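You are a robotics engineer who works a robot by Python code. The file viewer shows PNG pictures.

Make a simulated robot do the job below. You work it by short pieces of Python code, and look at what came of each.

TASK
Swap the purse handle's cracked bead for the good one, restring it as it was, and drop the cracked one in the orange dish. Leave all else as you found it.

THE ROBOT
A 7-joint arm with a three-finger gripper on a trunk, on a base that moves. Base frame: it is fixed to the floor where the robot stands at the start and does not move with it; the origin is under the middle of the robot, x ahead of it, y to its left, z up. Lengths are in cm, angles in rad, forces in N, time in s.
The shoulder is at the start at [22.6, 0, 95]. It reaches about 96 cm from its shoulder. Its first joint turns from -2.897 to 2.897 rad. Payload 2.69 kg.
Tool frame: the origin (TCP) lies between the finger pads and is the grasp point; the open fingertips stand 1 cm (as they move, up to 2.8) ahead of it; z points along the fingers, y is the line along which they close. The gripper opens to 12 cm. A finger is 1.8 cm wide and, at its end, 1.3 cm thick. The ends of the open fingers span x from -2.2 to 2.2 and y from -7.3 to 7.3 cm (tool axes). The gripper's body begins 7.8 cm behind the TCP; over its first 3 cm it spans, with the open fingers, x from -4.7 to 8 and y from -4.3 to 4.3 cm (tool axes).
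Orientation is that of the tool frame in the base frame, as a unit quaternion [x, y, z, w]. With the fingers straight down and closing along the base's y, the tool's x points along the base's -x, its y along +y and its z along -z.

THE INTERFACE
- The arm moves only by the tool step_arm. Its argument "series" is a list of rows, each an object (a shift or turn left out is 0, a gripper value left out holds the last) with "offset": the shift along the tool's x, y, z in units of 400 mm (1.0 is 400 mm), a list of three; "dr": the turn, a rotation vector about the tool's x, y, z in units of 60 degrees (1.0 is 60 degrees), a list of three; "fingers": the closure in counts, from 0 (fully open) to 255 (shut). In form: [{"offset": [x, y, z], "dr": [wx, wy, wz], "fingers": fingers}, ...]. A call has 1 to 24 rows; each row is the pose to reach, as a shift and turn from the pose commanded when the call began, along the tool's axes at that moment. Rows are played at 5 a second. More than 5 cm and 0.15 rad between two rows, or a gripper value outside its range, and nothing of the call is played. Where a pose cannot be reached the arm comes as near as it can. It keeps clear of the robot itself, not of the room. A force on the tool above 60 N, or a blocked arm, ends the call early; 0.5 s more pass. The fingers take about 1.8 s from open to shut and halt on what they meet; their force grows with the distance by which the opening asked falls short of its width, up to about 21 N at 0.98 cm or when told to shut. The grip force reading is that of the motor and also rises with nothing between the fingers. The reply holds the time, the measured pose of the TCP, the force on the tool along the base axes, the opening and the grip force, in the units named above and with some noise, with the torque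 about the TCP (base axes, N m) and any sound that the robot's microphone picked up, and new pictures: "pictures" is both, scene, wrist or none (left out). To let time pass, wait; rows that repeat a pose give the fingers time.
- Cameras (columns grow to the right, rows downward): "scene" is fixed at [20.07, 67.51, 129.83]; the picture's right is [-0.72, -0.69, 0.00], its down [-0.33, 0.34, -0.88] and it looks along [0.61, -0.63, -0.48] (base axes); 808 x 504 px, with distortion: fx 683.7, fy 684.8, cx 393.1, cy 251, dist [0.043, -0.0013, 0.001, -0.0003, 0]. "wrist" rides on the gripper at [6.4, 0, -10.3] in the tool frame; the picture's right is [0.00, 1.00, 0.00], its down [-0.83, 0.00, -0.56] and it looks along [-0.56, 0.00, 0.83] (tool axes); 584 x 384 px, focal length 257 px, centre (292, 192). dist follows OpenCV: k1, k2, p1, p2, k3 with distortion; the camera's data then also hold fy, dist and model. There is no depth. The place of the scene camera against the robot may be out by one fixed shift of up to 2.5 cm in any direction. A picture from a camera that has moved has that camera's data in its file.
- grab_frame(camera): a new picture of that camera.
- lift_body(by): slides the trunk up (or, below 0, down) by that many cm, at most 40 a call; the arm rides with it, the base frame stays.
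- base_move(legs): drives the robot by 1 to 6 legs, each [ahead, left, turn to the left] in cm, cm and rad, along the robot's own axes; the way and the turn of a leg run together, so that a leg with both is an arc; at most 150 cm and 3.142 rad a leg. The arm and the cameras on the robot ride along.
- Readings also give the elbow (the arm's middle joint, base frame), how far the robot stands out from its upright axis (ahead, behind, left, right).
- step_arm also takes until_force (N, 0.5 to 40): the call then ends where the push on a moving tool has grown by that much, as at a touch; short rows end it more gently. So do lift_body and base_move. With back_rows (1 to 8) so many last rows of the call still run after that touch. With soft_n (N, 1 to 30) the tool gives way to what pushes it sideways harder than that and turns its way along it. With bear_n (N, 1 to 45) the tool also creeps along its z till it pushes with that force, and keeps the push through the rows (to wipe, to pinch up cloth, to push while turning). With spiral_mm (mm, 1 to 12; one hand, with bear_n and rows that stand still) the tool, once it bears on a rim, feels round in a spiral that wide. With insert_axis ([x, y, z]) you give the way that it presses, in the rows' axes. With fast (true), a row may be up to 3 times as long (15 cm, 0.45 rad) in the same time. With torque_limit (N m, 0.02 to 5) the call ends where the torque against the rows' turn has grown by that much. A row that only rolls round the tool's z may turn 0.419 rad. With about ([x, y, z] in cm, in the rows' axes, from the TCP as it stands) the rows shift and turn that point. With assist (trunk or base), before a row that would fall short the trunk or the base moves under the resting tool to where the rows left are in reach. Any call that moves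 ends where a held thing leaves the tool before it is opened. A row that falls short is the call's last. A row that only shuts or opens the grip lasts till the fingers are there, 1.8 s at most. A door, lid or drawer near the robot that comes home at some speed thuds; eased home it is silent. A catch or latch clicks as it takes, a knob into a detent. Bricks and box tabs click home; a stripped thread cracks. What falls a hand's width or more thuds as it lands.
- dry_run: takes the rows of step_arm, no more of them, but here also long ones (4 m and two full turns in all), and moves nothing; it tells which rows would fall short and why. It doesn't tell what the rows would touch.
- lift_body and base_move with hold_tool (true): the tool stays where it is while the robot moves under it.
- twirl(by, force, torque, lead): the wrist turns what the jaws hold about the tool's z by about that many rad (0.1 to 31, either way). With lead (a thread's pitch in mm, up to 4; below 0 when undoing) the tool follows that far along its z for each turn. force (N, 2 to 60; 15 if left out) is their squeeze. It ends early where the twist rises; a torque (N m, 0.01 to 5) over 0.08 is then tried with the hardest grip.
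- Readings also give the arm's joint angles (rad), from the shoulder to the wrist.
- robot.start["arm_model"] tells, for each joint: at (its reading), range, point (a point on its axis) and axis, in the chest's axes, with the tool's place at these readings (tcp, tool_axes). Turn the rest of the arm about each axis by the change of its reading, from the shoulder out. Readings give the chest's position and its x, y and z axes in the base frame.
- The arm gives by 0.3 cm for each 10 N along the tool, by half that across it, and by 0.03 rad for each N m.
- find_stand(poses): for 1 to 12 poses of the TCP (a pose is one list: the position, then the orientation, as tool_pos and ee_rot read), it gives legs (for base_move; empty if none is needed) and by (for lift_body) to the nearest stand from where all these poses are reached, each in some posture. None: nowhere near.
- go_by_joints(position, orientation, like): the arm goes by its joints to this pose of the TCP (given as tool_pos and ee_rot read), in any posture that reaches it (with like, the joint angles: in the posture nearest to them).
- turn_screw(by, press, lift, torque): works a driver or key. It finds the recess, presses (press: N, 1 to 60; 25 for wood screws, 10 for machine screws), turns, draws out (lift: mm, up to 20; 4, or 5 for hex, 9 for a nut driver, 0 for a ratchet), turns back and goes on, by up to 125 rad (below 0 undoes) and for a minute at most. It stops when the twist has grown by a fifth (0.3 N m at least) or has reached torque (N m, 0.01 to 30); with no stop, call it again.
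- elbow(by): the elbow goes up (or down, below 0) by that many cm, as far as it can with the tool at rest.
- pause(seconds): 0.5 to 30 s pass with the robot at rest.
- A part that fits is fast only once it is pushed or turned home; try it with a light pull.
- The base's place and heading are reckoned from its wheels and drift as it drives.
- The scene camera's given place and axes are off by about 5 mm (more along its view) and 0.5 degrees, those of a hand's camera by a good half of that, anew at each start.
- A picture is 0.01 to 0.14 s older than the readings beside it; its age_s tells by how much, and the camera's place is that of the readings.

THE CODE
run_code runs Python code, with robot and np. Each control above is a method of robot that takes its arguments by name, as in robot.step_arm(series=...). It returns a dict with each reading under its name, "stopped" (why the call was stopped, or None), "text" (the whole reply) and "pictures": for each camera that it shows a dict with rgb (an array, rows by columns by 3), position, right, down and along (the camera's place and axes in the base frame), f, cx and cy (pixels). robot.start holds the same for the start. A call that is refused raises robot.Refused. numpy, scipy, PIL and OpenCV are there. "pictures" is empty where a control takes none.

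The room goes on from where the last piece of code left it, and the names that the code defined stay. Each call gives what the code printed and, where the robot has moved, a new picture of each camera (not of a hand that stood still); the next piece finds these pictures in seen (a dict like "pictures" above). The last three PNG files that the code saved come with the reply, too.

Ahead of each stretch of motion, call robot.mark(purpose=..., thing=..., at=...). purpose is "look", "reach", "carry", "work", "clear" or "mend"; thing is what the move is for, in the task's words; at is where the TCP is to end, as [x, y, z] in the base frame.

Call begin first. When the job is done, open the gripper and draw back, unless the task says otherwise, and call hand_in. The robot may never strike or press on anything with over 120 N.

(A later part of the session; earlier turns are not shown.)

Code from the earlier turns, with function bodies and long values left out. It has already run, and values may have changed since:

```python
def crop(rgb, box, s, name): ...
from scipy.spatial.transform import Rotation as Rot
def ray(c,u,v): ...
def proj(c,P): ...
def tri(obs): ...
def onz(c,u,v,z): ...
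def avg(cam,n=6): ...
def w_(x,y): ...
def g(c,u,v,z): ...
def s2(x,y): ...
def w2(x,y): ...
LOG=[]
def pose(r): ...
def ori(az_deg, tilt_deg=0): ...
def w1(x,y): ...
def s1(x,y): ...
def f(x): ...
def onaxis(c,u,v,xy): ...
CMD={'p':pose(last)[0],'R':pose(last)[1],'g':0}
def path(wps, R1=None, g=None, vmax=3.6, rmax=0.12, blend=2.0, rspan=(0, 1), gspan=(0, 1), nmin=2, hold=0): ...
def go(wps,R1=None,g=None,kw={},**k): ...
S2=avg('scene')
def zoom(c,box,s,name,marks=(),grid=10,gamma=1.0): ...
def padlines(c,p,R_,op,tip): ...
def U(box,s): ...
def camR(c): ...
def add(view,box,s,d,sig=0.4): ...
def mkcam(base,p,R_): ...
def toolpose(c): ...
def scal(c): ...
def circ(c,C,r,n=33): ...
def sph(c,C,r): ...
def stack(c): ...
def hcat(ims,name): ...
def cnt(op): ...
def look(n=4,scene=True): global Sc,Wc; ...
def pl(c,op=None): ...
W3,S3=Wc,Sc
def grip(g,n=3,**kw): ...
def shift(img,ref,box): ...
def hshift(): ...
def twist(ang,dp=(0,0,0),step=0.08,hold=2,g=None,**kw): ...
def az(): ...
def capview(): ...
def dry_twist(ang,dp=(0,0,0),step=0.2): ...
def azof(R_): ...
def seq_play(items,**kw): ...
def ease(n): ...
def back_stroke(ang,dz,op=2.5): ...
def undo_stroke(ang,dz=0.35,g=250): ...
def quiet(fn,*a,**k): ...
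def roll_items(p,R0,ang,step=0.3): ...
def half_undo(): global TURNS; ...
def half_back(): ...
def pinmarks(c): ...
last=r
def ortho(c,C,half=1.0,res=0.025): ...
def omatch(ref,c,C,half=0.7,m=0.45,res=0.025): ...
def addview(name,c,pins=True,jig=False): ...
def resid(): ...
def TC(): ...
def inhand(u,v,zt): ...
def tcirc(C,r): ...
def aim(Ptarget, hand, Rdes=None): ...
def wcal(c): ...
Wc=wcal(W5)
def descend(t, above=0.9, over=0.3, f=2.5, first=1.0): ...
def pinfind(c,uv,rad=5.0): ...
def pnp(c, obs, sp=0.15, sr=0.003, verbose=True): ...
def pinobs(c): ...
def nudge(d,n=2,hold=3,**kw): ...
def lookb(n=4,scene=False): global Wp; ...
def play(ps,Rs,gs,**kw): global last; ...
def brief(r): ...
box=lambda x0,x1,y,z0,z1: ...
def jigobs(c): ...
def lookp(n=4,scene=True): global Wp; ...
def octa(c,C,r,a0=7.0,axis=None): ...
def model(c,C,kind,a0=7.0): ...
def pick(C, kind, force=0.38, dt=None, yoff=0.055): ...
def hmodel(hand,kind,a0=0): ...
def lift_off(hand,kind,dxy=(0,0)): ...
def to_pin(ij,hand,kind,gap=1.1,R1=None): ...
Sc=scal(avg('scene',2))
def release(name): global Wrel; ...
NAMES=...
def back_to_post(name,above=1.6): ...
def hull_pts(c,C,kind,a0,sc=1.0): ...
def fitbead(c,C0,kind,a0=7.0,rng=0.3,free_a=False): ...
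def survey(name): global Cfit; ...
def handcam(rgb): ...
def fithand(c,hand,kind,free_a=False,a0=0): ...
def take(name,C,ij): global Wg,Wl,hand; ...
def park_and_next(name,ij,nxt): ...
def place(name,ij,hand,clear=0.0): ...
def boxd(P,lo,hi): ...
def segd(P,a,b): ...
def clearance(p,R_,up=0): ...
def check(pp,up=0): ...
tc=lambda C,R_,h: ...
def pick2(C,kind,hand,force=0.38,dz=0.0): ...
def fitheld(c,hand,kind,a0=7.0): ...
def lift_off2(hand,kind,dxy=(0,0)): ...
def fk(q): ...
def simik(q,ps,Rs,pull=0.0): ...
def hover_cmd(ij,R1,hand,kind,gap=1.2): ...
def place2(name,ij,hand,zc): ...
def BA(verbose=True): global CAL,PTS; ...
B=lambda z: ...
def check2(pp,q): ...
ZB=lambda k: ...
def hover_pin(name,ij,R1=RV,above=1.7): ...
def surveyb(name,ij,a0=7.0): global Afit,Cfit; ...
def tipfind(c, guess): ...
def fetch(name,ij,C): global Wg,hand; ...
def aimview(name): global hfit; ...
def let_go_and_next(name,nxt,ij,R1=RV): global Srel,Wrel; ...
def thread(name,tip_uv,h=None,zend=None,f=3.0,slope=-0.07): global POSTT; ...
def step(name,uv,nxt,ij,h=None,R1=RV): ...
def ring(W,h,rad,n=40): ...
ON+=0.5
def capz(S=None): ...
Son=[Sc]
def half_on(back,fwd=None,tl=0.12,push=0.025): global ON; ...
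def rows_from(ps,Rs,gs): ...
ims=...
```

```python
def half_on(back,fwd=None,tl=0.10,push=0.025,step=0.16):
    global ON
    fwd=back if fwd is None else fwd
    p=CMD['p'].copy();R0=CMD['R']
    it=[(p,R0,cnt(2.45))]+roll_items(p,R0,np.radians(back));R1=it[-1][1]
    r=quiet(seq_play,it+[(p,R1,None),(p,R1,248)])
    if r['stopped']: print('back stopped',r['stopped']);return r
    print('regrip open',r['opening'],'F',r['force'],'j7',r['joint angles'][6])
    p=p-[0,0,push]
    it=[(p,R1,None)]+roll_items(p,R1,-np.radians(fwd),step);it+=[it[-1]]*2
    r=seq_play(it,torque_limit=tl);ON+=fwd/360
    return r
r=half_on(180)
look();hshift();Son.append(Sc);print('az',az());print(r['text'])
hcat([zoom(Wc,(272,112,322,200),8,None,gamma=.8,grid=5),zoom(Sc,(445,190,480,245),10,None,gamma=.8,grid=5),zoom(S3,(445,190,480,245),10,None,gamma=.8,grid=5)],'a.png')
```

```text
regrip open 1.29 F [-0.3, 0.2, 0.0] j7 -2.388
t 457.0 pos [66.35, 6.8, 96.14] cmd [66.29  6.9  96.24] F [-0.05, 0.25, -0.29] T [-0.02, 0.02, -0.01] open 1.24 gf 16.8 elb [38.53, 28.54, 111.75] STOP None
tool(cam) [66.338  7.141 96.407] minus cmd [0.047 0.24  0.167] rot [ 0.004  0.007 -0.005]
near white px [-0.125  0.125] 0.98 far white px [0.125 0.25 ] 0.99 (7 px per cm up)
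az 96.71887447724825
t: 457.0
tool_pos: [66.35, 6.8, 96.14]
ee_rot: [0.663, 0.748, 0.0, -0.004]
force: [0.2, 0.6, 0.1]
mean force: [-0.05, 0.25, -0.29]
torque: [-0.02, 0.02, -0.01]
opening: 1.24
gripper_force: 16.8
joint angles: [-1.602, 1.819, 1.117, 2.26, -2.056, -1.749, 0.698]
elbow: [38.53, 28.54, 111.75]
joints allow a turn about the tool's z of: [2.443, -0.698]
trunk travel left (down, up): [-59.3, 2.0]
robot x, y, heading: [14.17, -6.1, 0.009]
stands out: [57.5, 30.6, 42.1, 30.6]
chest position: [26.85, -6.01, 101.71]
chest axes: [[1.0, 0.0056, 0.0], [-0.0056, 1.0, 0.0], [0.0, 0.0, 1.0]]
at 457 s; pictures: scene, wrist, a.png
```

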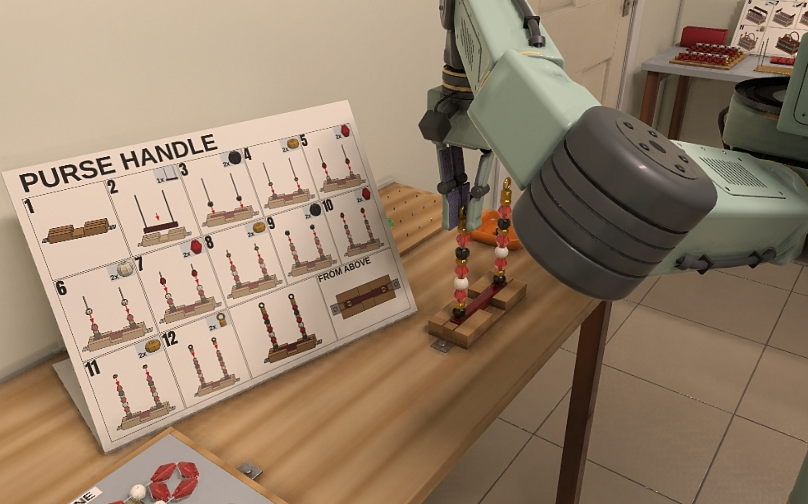

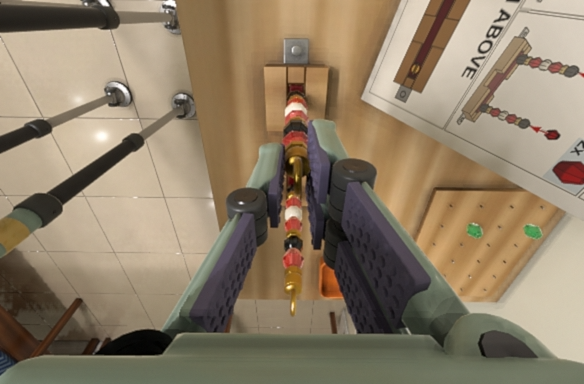

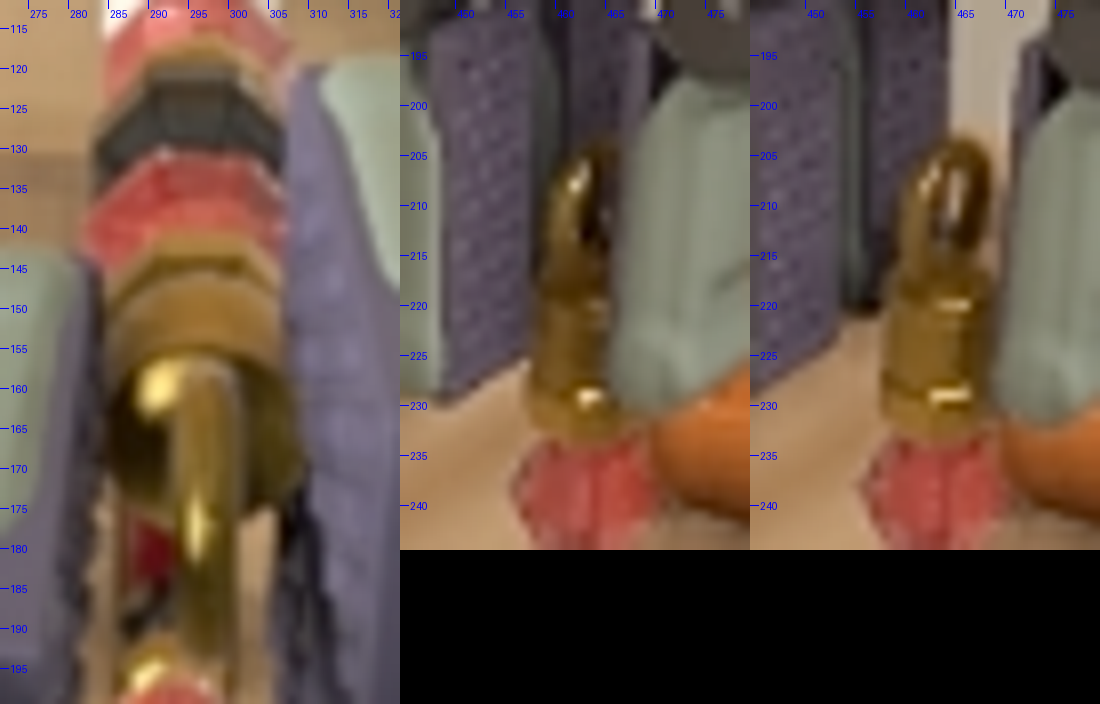

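```python
p=CMD['p'].copy();R0=CMD['R']
it=[(p,Rot.from_rotvec([0,0,-np.radians(a)])*R0,None) for a in (3,7,11,15,18)];it+=[it[-1]]*3
r=seq_play(it,torque_limit=0.09);ON+=18/360
look();hshift();print('az',az());print(r['text'])
hcat([zoom(Wc,(272,112,322,200),8,None,gamma=.8,grid=5),zoom(Sc,(445,190,480,245),10,None,gamma=.8,grid=5)],'a.png')
```

```text
t 460.3 pos [66.38, 6.81, 96.14] cmd [66.29  6.9  96.24] F [0.05, -0.07, -0.05] T [-0.03, -0.01, 0.02] open 1.24 gf 17.1 elb [38.53, 28.54, 111.75] STOP None
tool(cam) [66.293  7.084 96.339] minus cmd [0.002 0.182 0.099] rot [ 0.006  0.005 -0.006]
near white px [-0.125  0.   ] 0.98 far white px [0.125 0.125] 0.99 (7 px per cm up)
az 78.6448942025027
t: 460.3
tool_pos: [66.38, 6.81, 96.14]
ee_rot: [0.772, 0.635, 0.0, -0.003]
force: [0.1, 0.5, 0.1]
mean force: [0.05, -0.07, -0.05]
torque: [-0.03, -0.01, 0.02]
opening: 1.24
gripper_force: 17.1
joint angles: [-1.602, 1.822, 1.117, 2.258, -2.058, -1.749, 1.014]
elbow: [38.53, 28.54, 111.75]
joints allow a turn about the tool's z of: [2.094, -0.698]
trunk travel left (down, up): [-59.3, 2.0]
robot x, y, heading: [14.17, -6.1, 0.009]
stands out: [57.5, 30.6, 42.1, 30.6]
chest position: [26.79, -6.13, 101.52]
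chest axes: [[1.0, 0.0056, 0.0], [-0.0056, 1.0, 0.0], [0.0, 0.0, 1.0]]
at 460 s; pictures: scene, wrist, a.png
```

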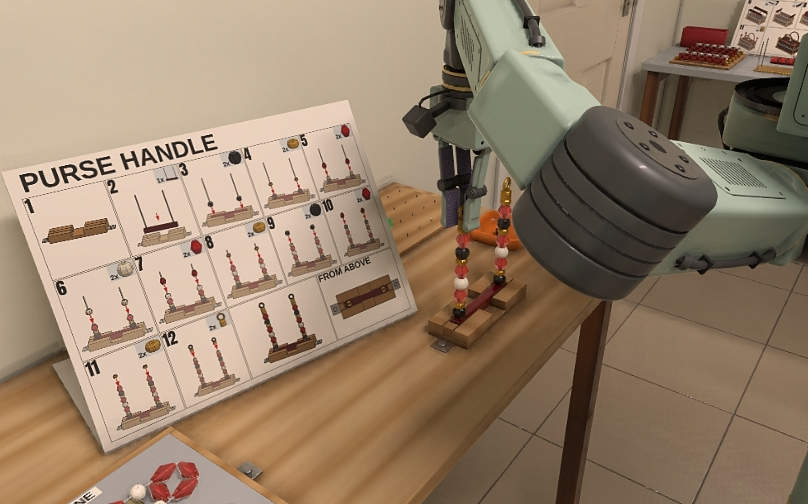

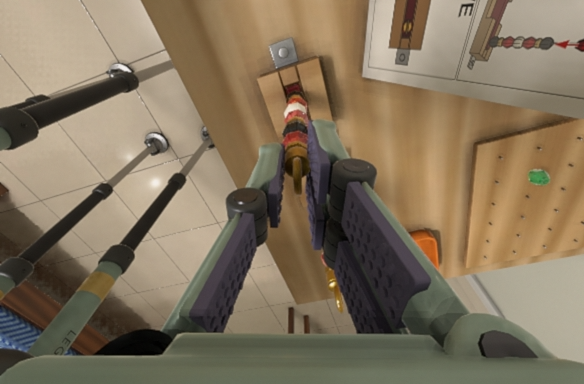

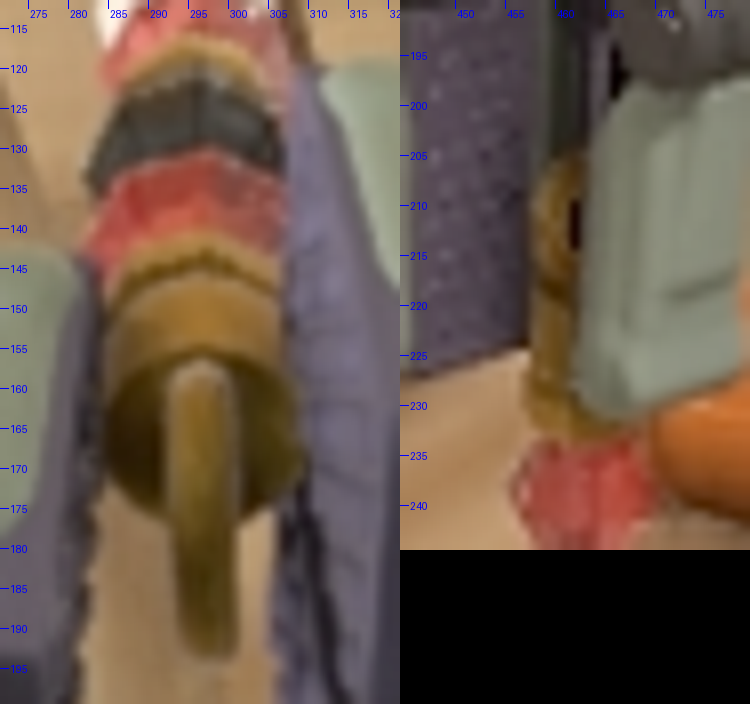

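```python
r=half_on(180,162,tl=0.09,push=0.02,step=0.15)
look();hshift();Son.append(Sc);print('az',az());print(r['text'])
hcat([zoom(Wc,(272,112,322,200),8,None,gamma=.8,grid=5),zoom(Sc,(445,190,480,245),10,None,gamma=.8,grid=5),zoom(S3,(445,190,480,245),10,None,gamma=.8,grid=5)],'a.png')
```

```text
regrip open 1.29 F [0.0, -1.0, -0.7] j7 -2.082
t 465.4 pos [66.36, 6.79, 96.14] cmd [66.36  6.79 96.14] F [0.9, -0.1, 0.8] T [-0.01, -0.01, -0.03] open 1.23 gf 17.3 elb [37.3, 27.99, 114.4] STOP stopped in row 3: the torque grew by the amount asked; the commanded pose is now the measured one
tool(cam) [66.522  6.908 96.272] minus cmd [0.162 0.118 0.132] rot [-0.003 -0.003 -0.   ]
near white px [0.5   0.375] 0.97 far white px [-0.125  0.125] 0.99 (7 px per cm up)
az -104.06207603267762
t: 465.4
tool_pos: [66.36, 6.79, 96.14]
ee_rot: [-0.615, 0.788, 0.002, 0.002]
force: [0.9, -0.1, 0.8]
torque: [-0.01, -0.01, -0.03]
opening: 1.23
gripper_force: 17.3
joint angles: [-1.641, 1.894, 1.143, 2.262, -2.087, -1.674, -2.04]
elbow: [37.3, 27.99, 114.4]
joints allow a turn about the tool's z of: [5.061, -0.175]
trunk travel left (down, up): [-59.3, 2.0]
robot x, y, heading: [14.17, -6.1, 0.009]
stands out: [57.4, 30.6, 41.5, 30.6]
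chest position: [26.79, -6.14, 101.53]
chest axes: [[1.0, 0.0056, 0.0], [-0.0056, 1.0, 0.0], [0.0, 0.0, 1.0]]
stopped in row 3: the torque grew by the amount asked; the commanded pose is now the measured one
at 465 s; pictures: scene, wrist, a.png
```

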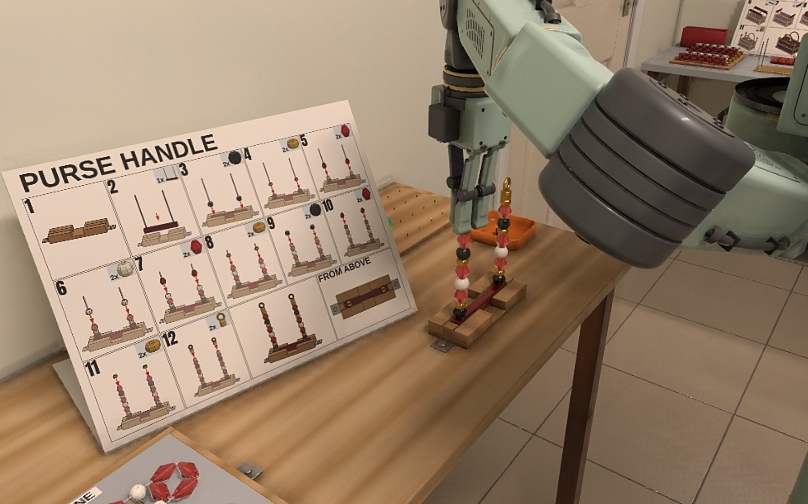

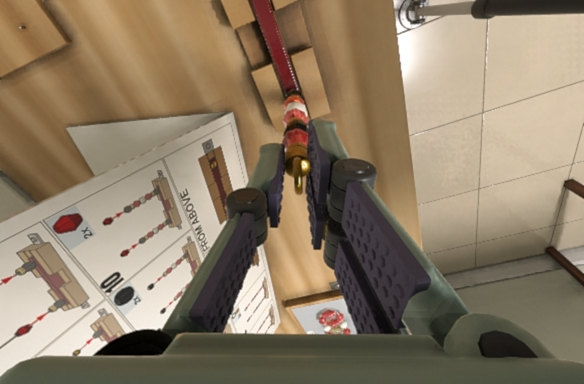

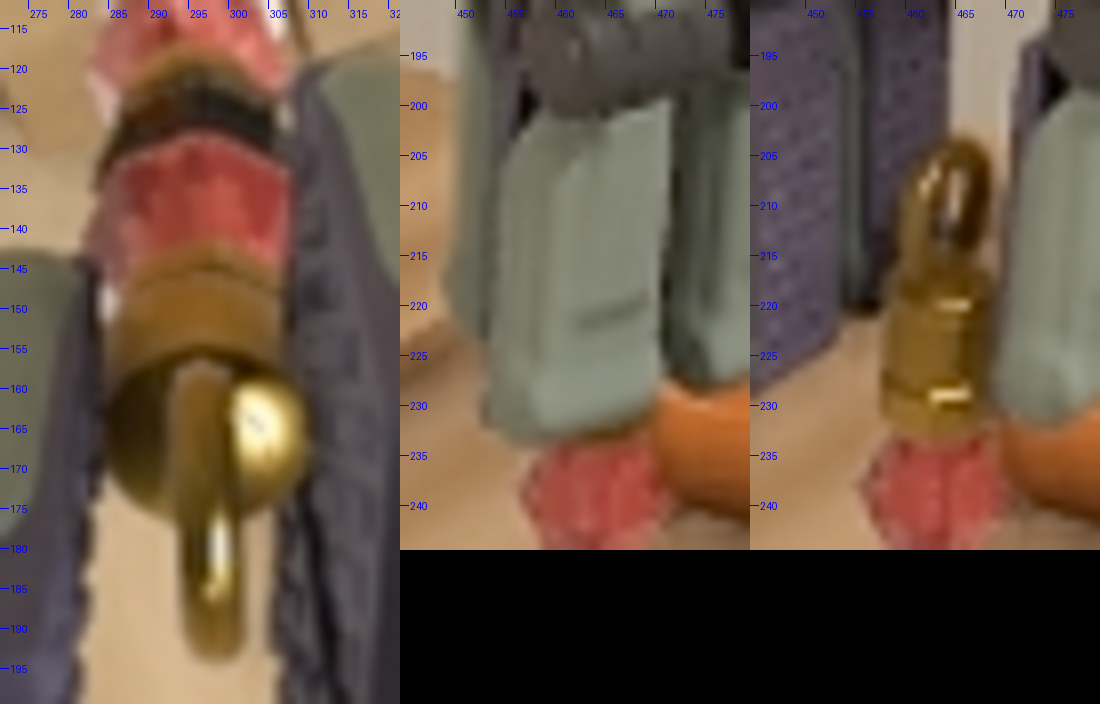

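```python
for c,r_ in LOG:
    if 14<r_['t']<42 or r_['t']>400:
        a=np.degrees(np.arctan2(*Rot.from_quat(r_['ee_rot']).apply([1,0,0])[[1,0]]))%360
        print(r_['t'],'az %.1f'%a,'T',r_['torque'],'F',r_.get('mean force',r_['force']),'open',r_['opening'],(r_['stopped'] or '')[:50])
g_=robot.grab_frame(camera='wrist');print([k for k in g_.keys()]);print(g_['text'])
```

```text
14.9 az 97.1 T [-0.03, 0.08, 0.0] F [-0.47, 0.2, -0.55] open 1.25 
16.8 az 119.8 T [0.0, 0.01, 0.0] F [0.12, 0.27, -0.54] open 1.25 
18.2 az 119.7 T [0.05, -0.01, 0.01] F [-0.19, -0.48, -1.45] open 1.25 
23.4 az 86.3 T [0.03, 0.05, 0.02] F [0.0, -0.4, -1.6] open 1.25 stopped in row 11: the torque grew by the amount a
27.7 az 60.4 T [0.01, 0.02, -0.02] F [0.0, 0.1, -1.6] open 1.25 stopped in row 10: the torque grew by the amount a
29.6 az 75.3 T [0.01, -0.03, 0.04] F [-0.7, -0.4, -1.4] open 1.25 stopped in row 4: the torque grew by the amount as
31.6 az 121.1 T [0.03, -0.04, -0.05] F [0.0, -0.1, -1.9] open 1.18 
36.7 az 275.8 T [-0.01, -0.02, 0.01] F [-0.1, -0.3, -2.0] open 1.18 
37.6 az 275.8 T [0.02, 0.01, -0.04] F [0.1, 0.2, 0.4] open 2.43 
40.5 az 67.3 T [-0.02, -0.02, 0.0] F [0.5, 0.0, -0.8] open 2.43 
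41.2 az 67.3 T [-0.02, 0.02, -0.01] F [0.03, 0.15, -0.17] open 1.26 
401.5 az 276.6 T [0.02, -0.03, -0.06] F [0.38, 0.22, -0.97] open 1.25 
404.4 az 96.6 T [-0.02, 0.03, -0.01] F [-0.1, 1.05, 3.67] open 1.25 
408.4 az 276.8 T [0.06, -0.04, 0.01] F [-0.01, 0.08, 0.06] open 1.25 
411.3 az 96.6 T [0.03, 0.0, -0.03] F [-0.04, -0.28, 0.45] open 1.25 
415.5 az 291.0 T [0.01, 0.0, 0.02] F [0.06, -0.15, -0.09] open 1.28 
418.6 az 97.0 T [0.05, 0.02, 0.01] F [0.2, -0.83, 0.55] open 1.23 
422.6 az 282.5 T [-0.01, -0.01, 0.02] F [0.14, -0.1, -0.24] open 1.23 
425.5 az 96.6 T [-0.05, 0.0, 0.02] F [0.01, -0.26, -0.24] open 1.23 
429.8 az 278.3 T [0.01, 0.03, 0.02] F [0.05, -0.02, -0.05] open 1.23 
432.7 az 96.6 T [0.01, -0.04, 0.01] F [-0.48, 0.29, 0.86] open 1.23 
436.8 az 278.3 T [-0.01, -0.01, 0.02] F [-0.06, 0.07, 0.05] open 1.28 
439.7 az 96.6 T [0.0, 0.04, 0.0] F [0.34, -0.01, 0.08] open 1.26 
443.7 az 278.2 T [0.0, -0.01, -0.03] F [-0.06, 0.08, -0.07] open 1.29 
446.6 az 96.8 T [0.02, 0.02, -0.02] F [-0.21, 0.48, 0.18] open 1.23 
450.7 az 276.5 T [-0.01, 0.0, -0.04] F [0.05, -0.01, -0.13] open 1.29 
457.0 az 96.9 T [-0.02, 0.02, -0.01] F [-0.05, 0.25, -0.29] open 1.24 
460.3 az 78.9 T [-0.03, -0.01, 0.02] F [0.05, -0.07, -0.05] open 1.24 
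464.4 az 259.0 T [-0.02, -0.03, -0.03] F [0.0, -0.15, -0.04] open 1.29 
465.4 az 255.9 T [-0.01, -0.01, -0.03] F [0.9, -0.1, 0.8] open 1.23 stopped in row 3: the torque grew by the amount as
['stopped', 'text', 'taken', 'pictures']
taken
at 465 s; pictures: none, as the robot has not moved
```

```python
p=np.array([66.30,6.89,96.21]);R1=ori(255.5)
it=[(p,R1,None)]+roll_items(p,R1,-np.radians(158.5),0.15);it+=[it[-1]]*2
r=seq_play(it,torque_limit=0.13)
look();hshift();Son.append(Sc);print('az',az());print(r['text'])
hcat([zoom(Wc,(272,112,322,200),8,None,gamma=.8,grid=5),zoom(Sc,(445,190,480,245),10,None,gamma=.8,grid=5),zoom(S3,(445,190,480,245),10,None,gamma=.8,grid=5)],'a.png')
```

```text
t 469.7 pos [66.31, 7.08, 96.24] cmd [66.31  7.08 96.24] F [-2.0, -1.2, 0.0] T [-0.11, 0.11, 0.04] open 1.36 gf 19.8 elb [38.42, 28.71, 111.93] STOP stopped in row 15: the torque grew by the amount asked; the commanded pose is now the measured one
tool(cam) [66.19   7.06  96.338] minus cmd [-0.12  -0.02   0.098] rot [-0.003  0.003 -0.003]
near white px [0.125 0.25 ] 0.98 far white px [0.5  0.25] 0.99 (7 px per cm up)
az 143.56099959243463
t: 469.7
tool_pos: [66.31, 7.08, 96.24]
ee_rot: [0.311, 0.95, -0.004, -0.001]
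force: [-2.0, -1.2, 0.0]
torque: [-0.11, 0.11, 0.04]
opening: 1.36
gripper_force: 19.8
joint angles: [-1.609, 1.813, 1.117, 2.258, -2.061, -1.747, -0.112]
elbow: [38.42, 28.71, 111.93]
joints allow a turn about the tool's z of: [3.142, -0.698]
trunk travel left (down, up): [-59.4, 1.9]
robot x, y, heading: [14.17, -6.1, 0.009]
stands out: [57.5, 30.6, 42.2, 30.6]
chest position: [26.87, -6.08, 101.69]
chest axes: [[1.0, 0.0056, 0.0], [-0.0056, 1.0, 0.0], [0.0, 0.0, 1.0]]
stopped in row 15: the torque grew by the amount asked; the commanded pose is now the measured one
at 470 s; pictures: scene, wrist, a.png
```

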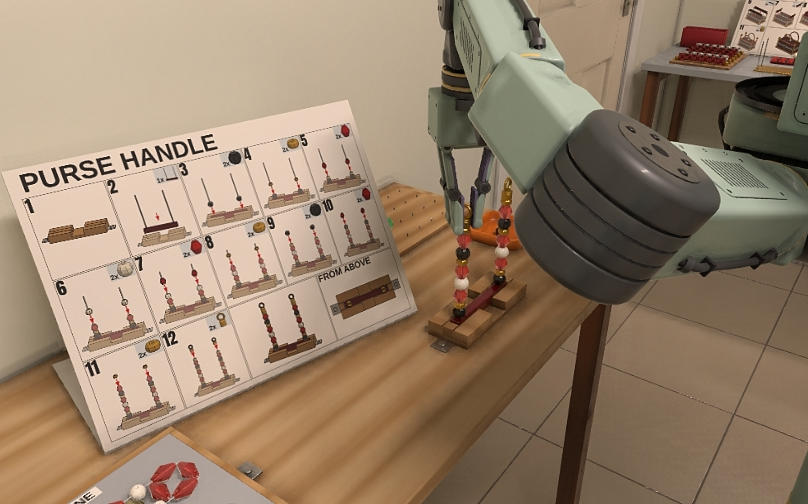

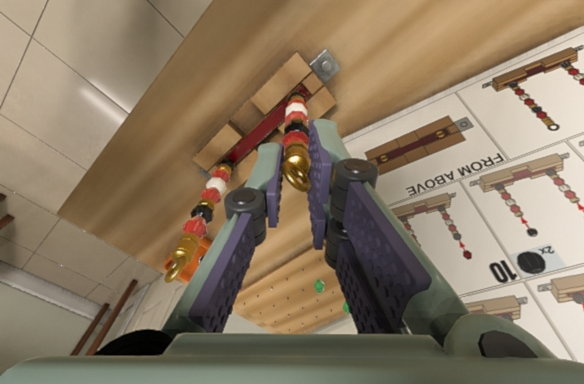

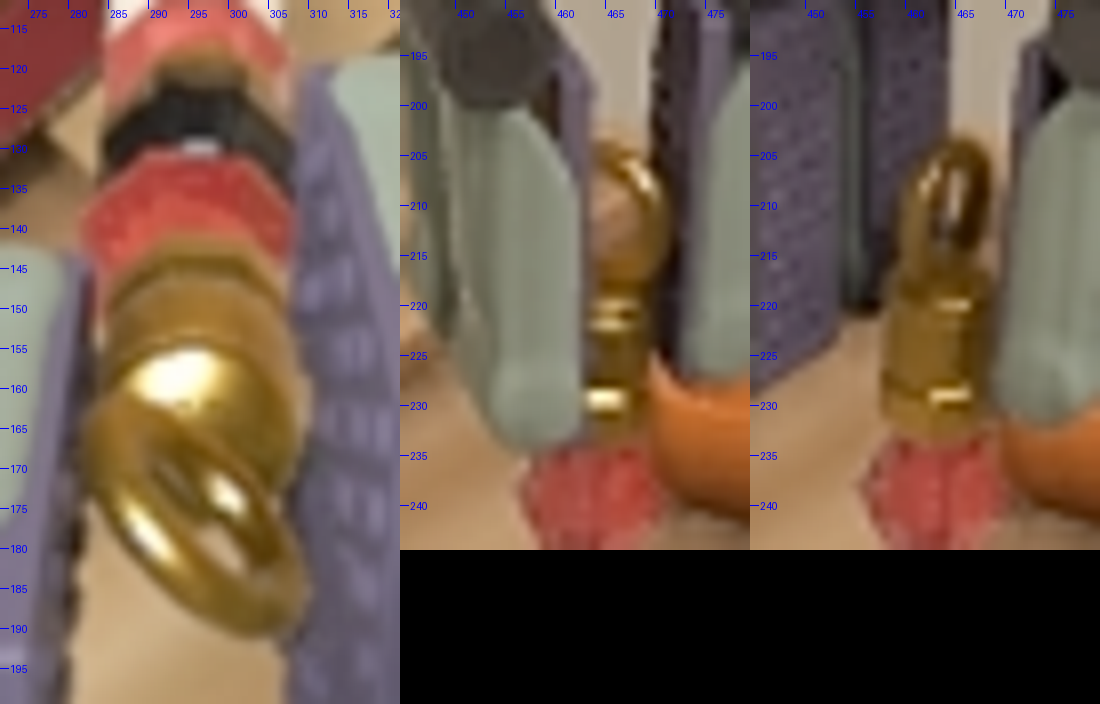

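```python
Stight=Sc;Wtight=Wc
robot.mark(purpose='work',thing=NAMES['cap'],at=[66.4,7.0,96.5])
p=np.array([66.28,6.92,96.23]);R1=ori(149)
it=[(p,R1,None),(p,R1,None),(p+[0,0,0.15],R1,None)]+[(p+[0,0,0.32],R1,None)]*5
r=seq_play(it)
look();hshift();print('az',az())
hcat([zoom(Wc,(272,112,322,200),7,None,gamma=.8,grid=5),zoom(Sc,(435,190,520,335),5,None,gamma=.8)],'a.png')
```

```text
t 471.3 pos [66.29, 7.04, 96.42] cmd [66.28  6.92 96.55] F [-1.33, -1.57, -3.22] T [-0.13, 0.24, 0.0] open 1.31 gf 18.3 elb [38.24, 28.56, 112.4] STOP None
tool(cam) [66.23   6.938 96.536] minus cmd [-0.05   0.018 -0.014] rot [-0.007  0.009 -0.004]
near white px [ 0.25 -1.  ] 0.97 far white px [ 0.625 -0.75 ] 0.98 (7 px per cm up)
az 148.77717083420129
at 471 s; pictures: scene, wrist, a.png
```

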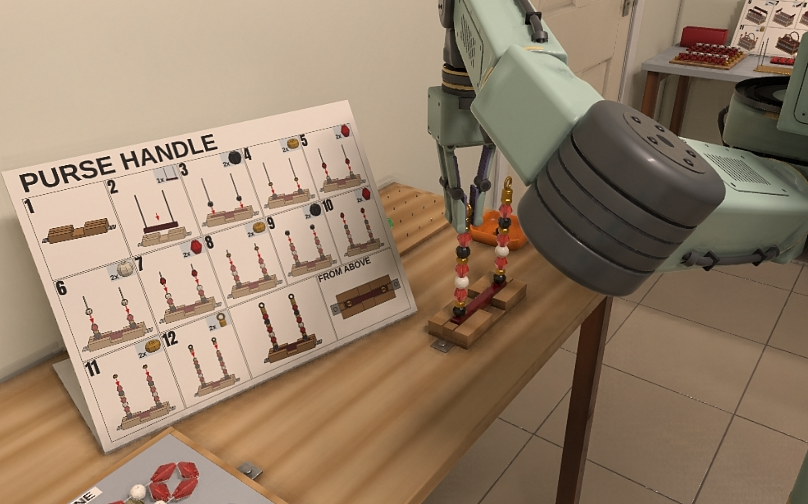

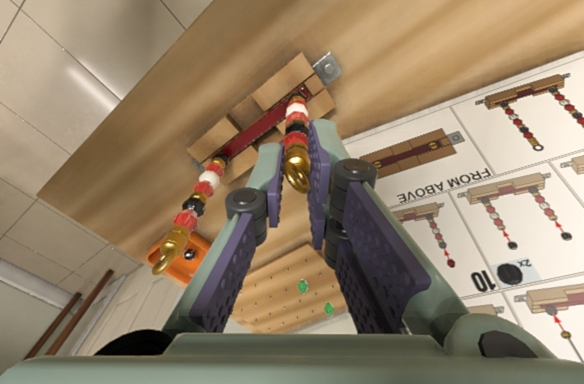

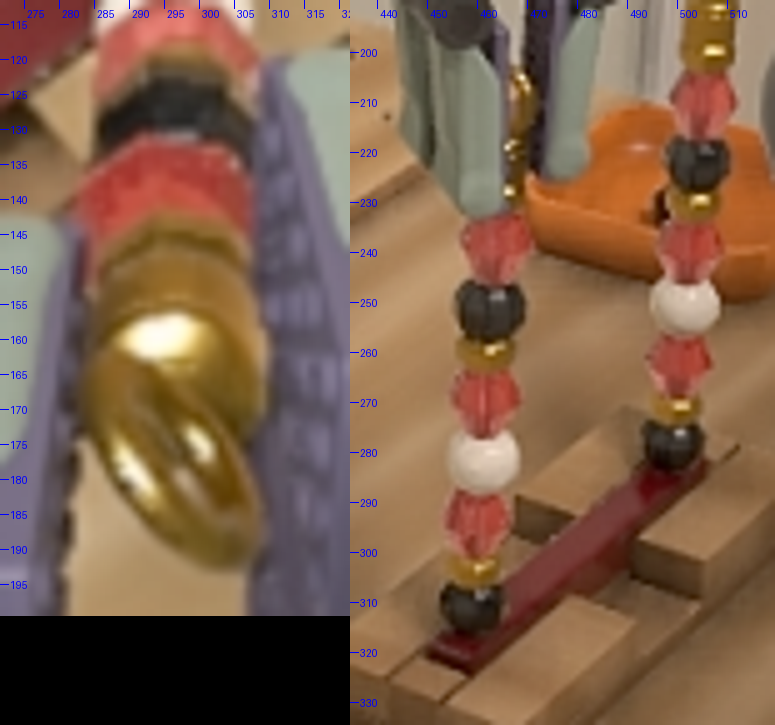

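```python
R1=CMD['R'];p=np.array([66.28,6.92,96.22])
r=seq_play([(p+[0,0,0.15],R1,None),(p,R1,None),(p,R1,None)])
end=np.array([57.0,10.0,106.0])
robot.mark(purpose='clear',thing=NAMES['cap'],at=list(end))
r=seq_play([(p,R1,cnt(3.2)),(p,R1,None)])
look();hshift();Srel=Sc;Wrel=Wc
pp=path([np.r_[p[:2],104],end],R1,g=0,blend=2.5,vmax=2.5,gspan=(0.25,1.0),hold=2)
c=check2(pp,last['joint angles']);d=robot.dry_run(series=rows_from(*pp))['text'];print(len(pp[0]),d)
if 'every row' in d and c.min()>2: r=play(*pp)
look();hshift()
hcat([zoom(Sc,(420,165,545,355),5,None,gamma=.8),zoom(Wrel,(268,112,326,200),7,None,gamma=.8)],'a.png')
```

```text
t 472.4 pos [66.25, 6.99, 96.34] cmd [66.28  6.92 96.22] F [-1.7, -0.8, 0.0] T [-0.21, 0.2, 0.05] open 1.31 gf 18.9 elb [38.55, 28.39, 112.14] STOP None
t 473.3 pos [66.24, 6.98, 96.35] cmd [66.28  6.92 96.22] F [-0.24, -0.1, -0.19] T [0.04, -0.02, 0.0] open 3.18 gf 0.0 elb [38.24, 28.47, 112.33] STOP None
tool(cam) [66.169  6.971 96.172] minus cmd [-0.111  0.051 -0.048] rot [-0.002  0.001 -0.001]
near white px [-0.25  0.  ] 0.98 far white px [0.125 0.125] 0.99 (7 px per cm up)
arm clearance with modelled elbow [21.9 19.8 20. ] last elbow [ 29.8  27.6 113.4]
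12 every row is in reach
t 475.8 pos [57.0, 9.88, 106.1] cmd [ 57.  10. 106.] F [0.0, 0.07, 0.12] T [-0.01, 0.03, 0.01] open 11.98 gf 0.0 elb [27.66, 25.85, 115.55] STOP None
tool(cam) [ 56.971   9.956 106.078] minus cmd [-0.029 -0.044  0.078] rot [-0.003  0.    -0.003]
near white px [-0.25   0.125] 0.96 far white px [0.    0.125] 0.99 (7 px per cm up)
at 476 s; pictures: scene, wrist, a.png
```

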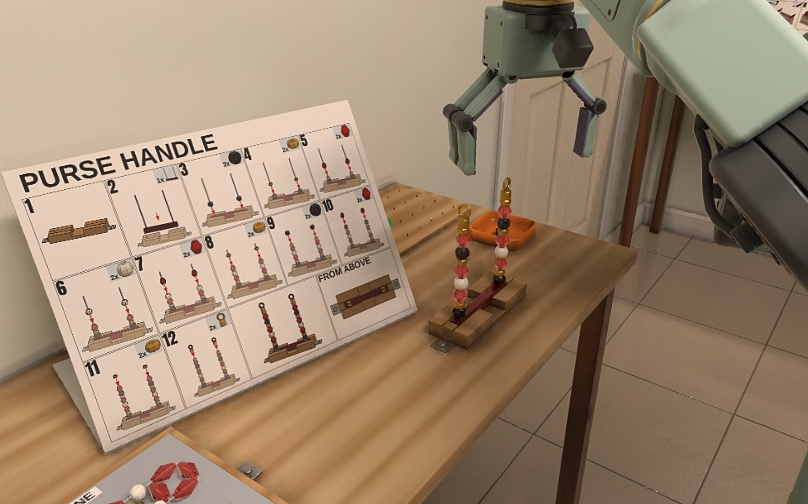

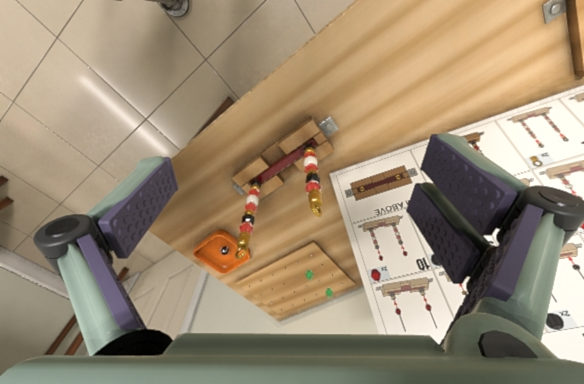

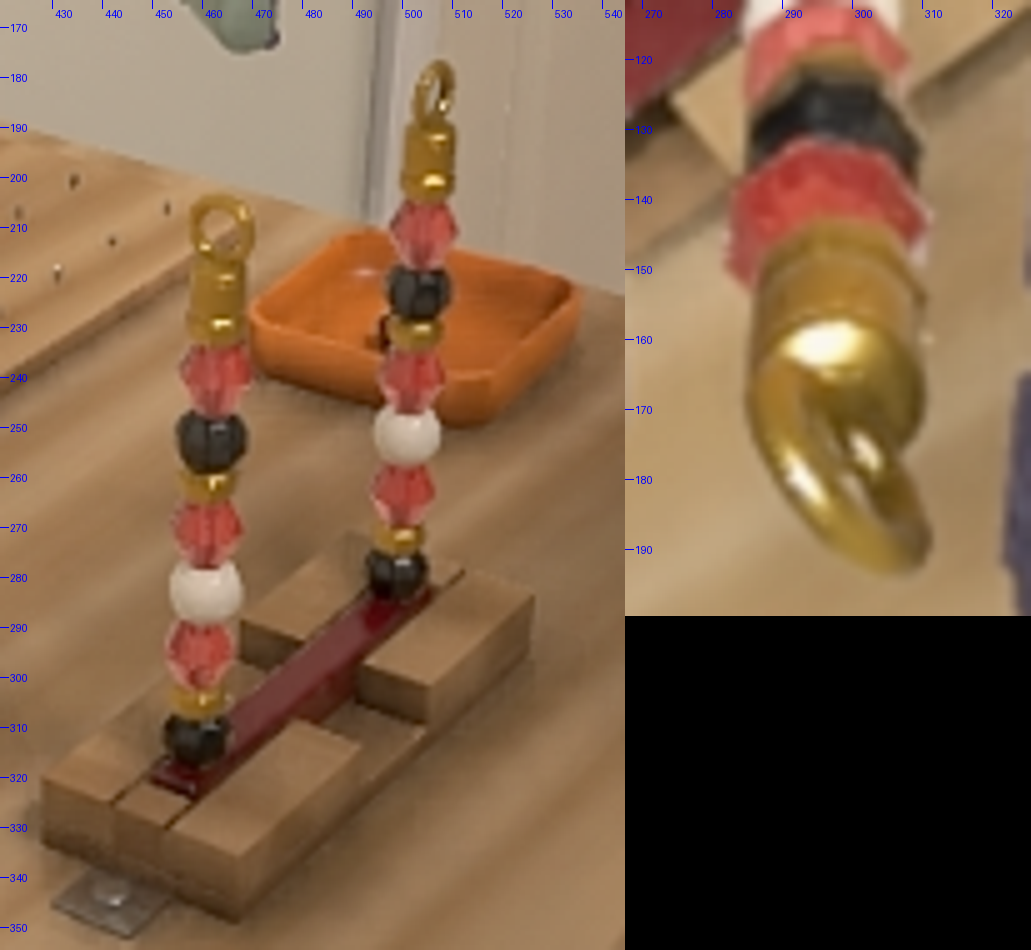

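```python
Sf=scal(avg('scene',6));Wf=wcal(avg('wrist',6))
hcat([zoom(S2,(425,168,540,352),5,None,gamma=.8),zoom(Sf,(425,168,540,352),5,None,gamma=.8)],'a.png')
hcat([zoom(Wf,(185,110,365,325),4,None,gamma=.8)],'b.png')
print('cap',shift(Sf,S2,(457,216,469,233)),'card',shift(Sf,S2,(200,130,380,330)),'dish',shift(Sf,S2,(512,215,538,250)),'tray',shift(Sf,S2,(110,450,260,495)))
```

```text
cap (array([-0.5,  0. ]), 0.88) card (array([0., 0.]), 0.98) dish (array([ 0.125, -0.125]), 0.84) tray (array([0., 0.]), 1.0)
at 476 s; pictures: a.png, b.png
```

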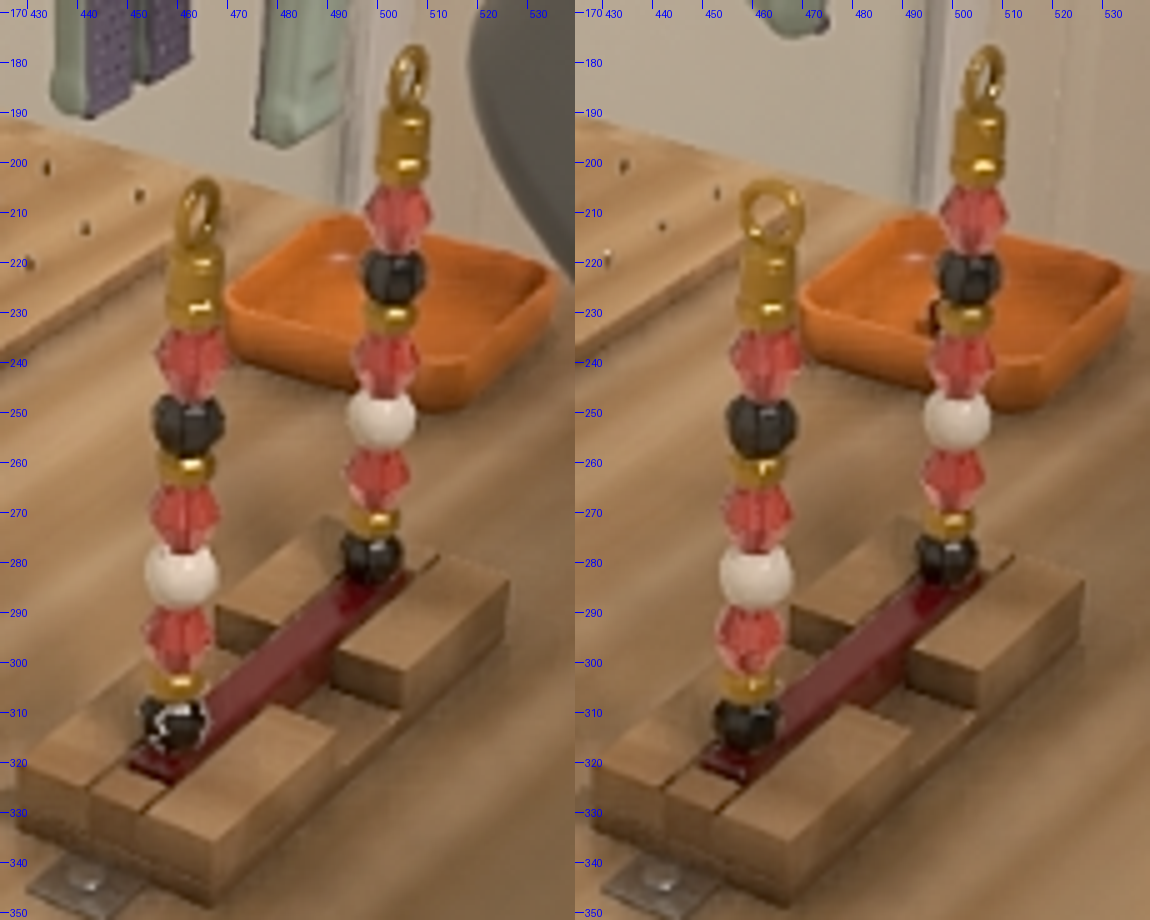

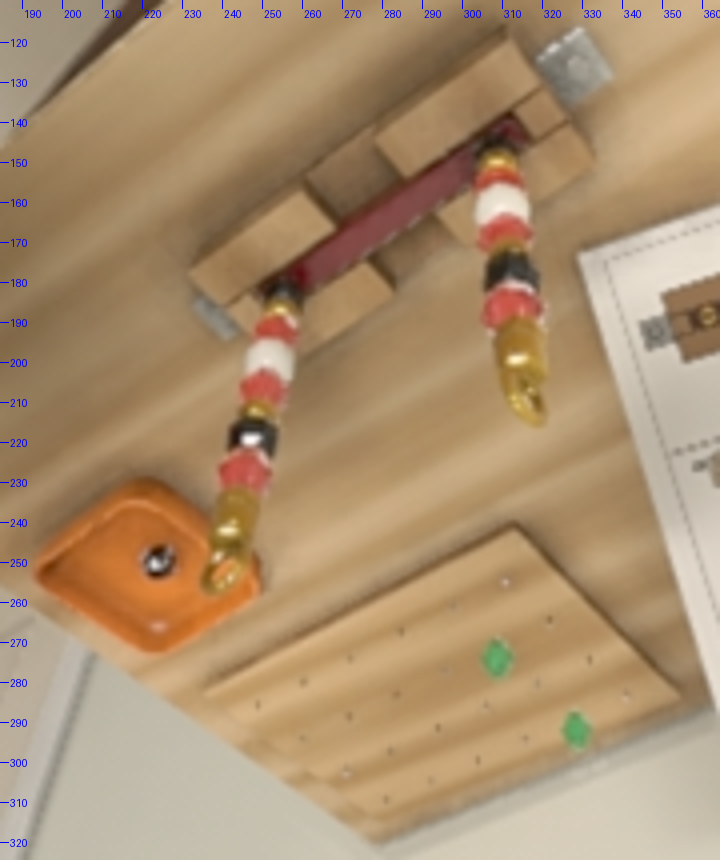

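Request:
hand_in()

```text
Handed in.
```

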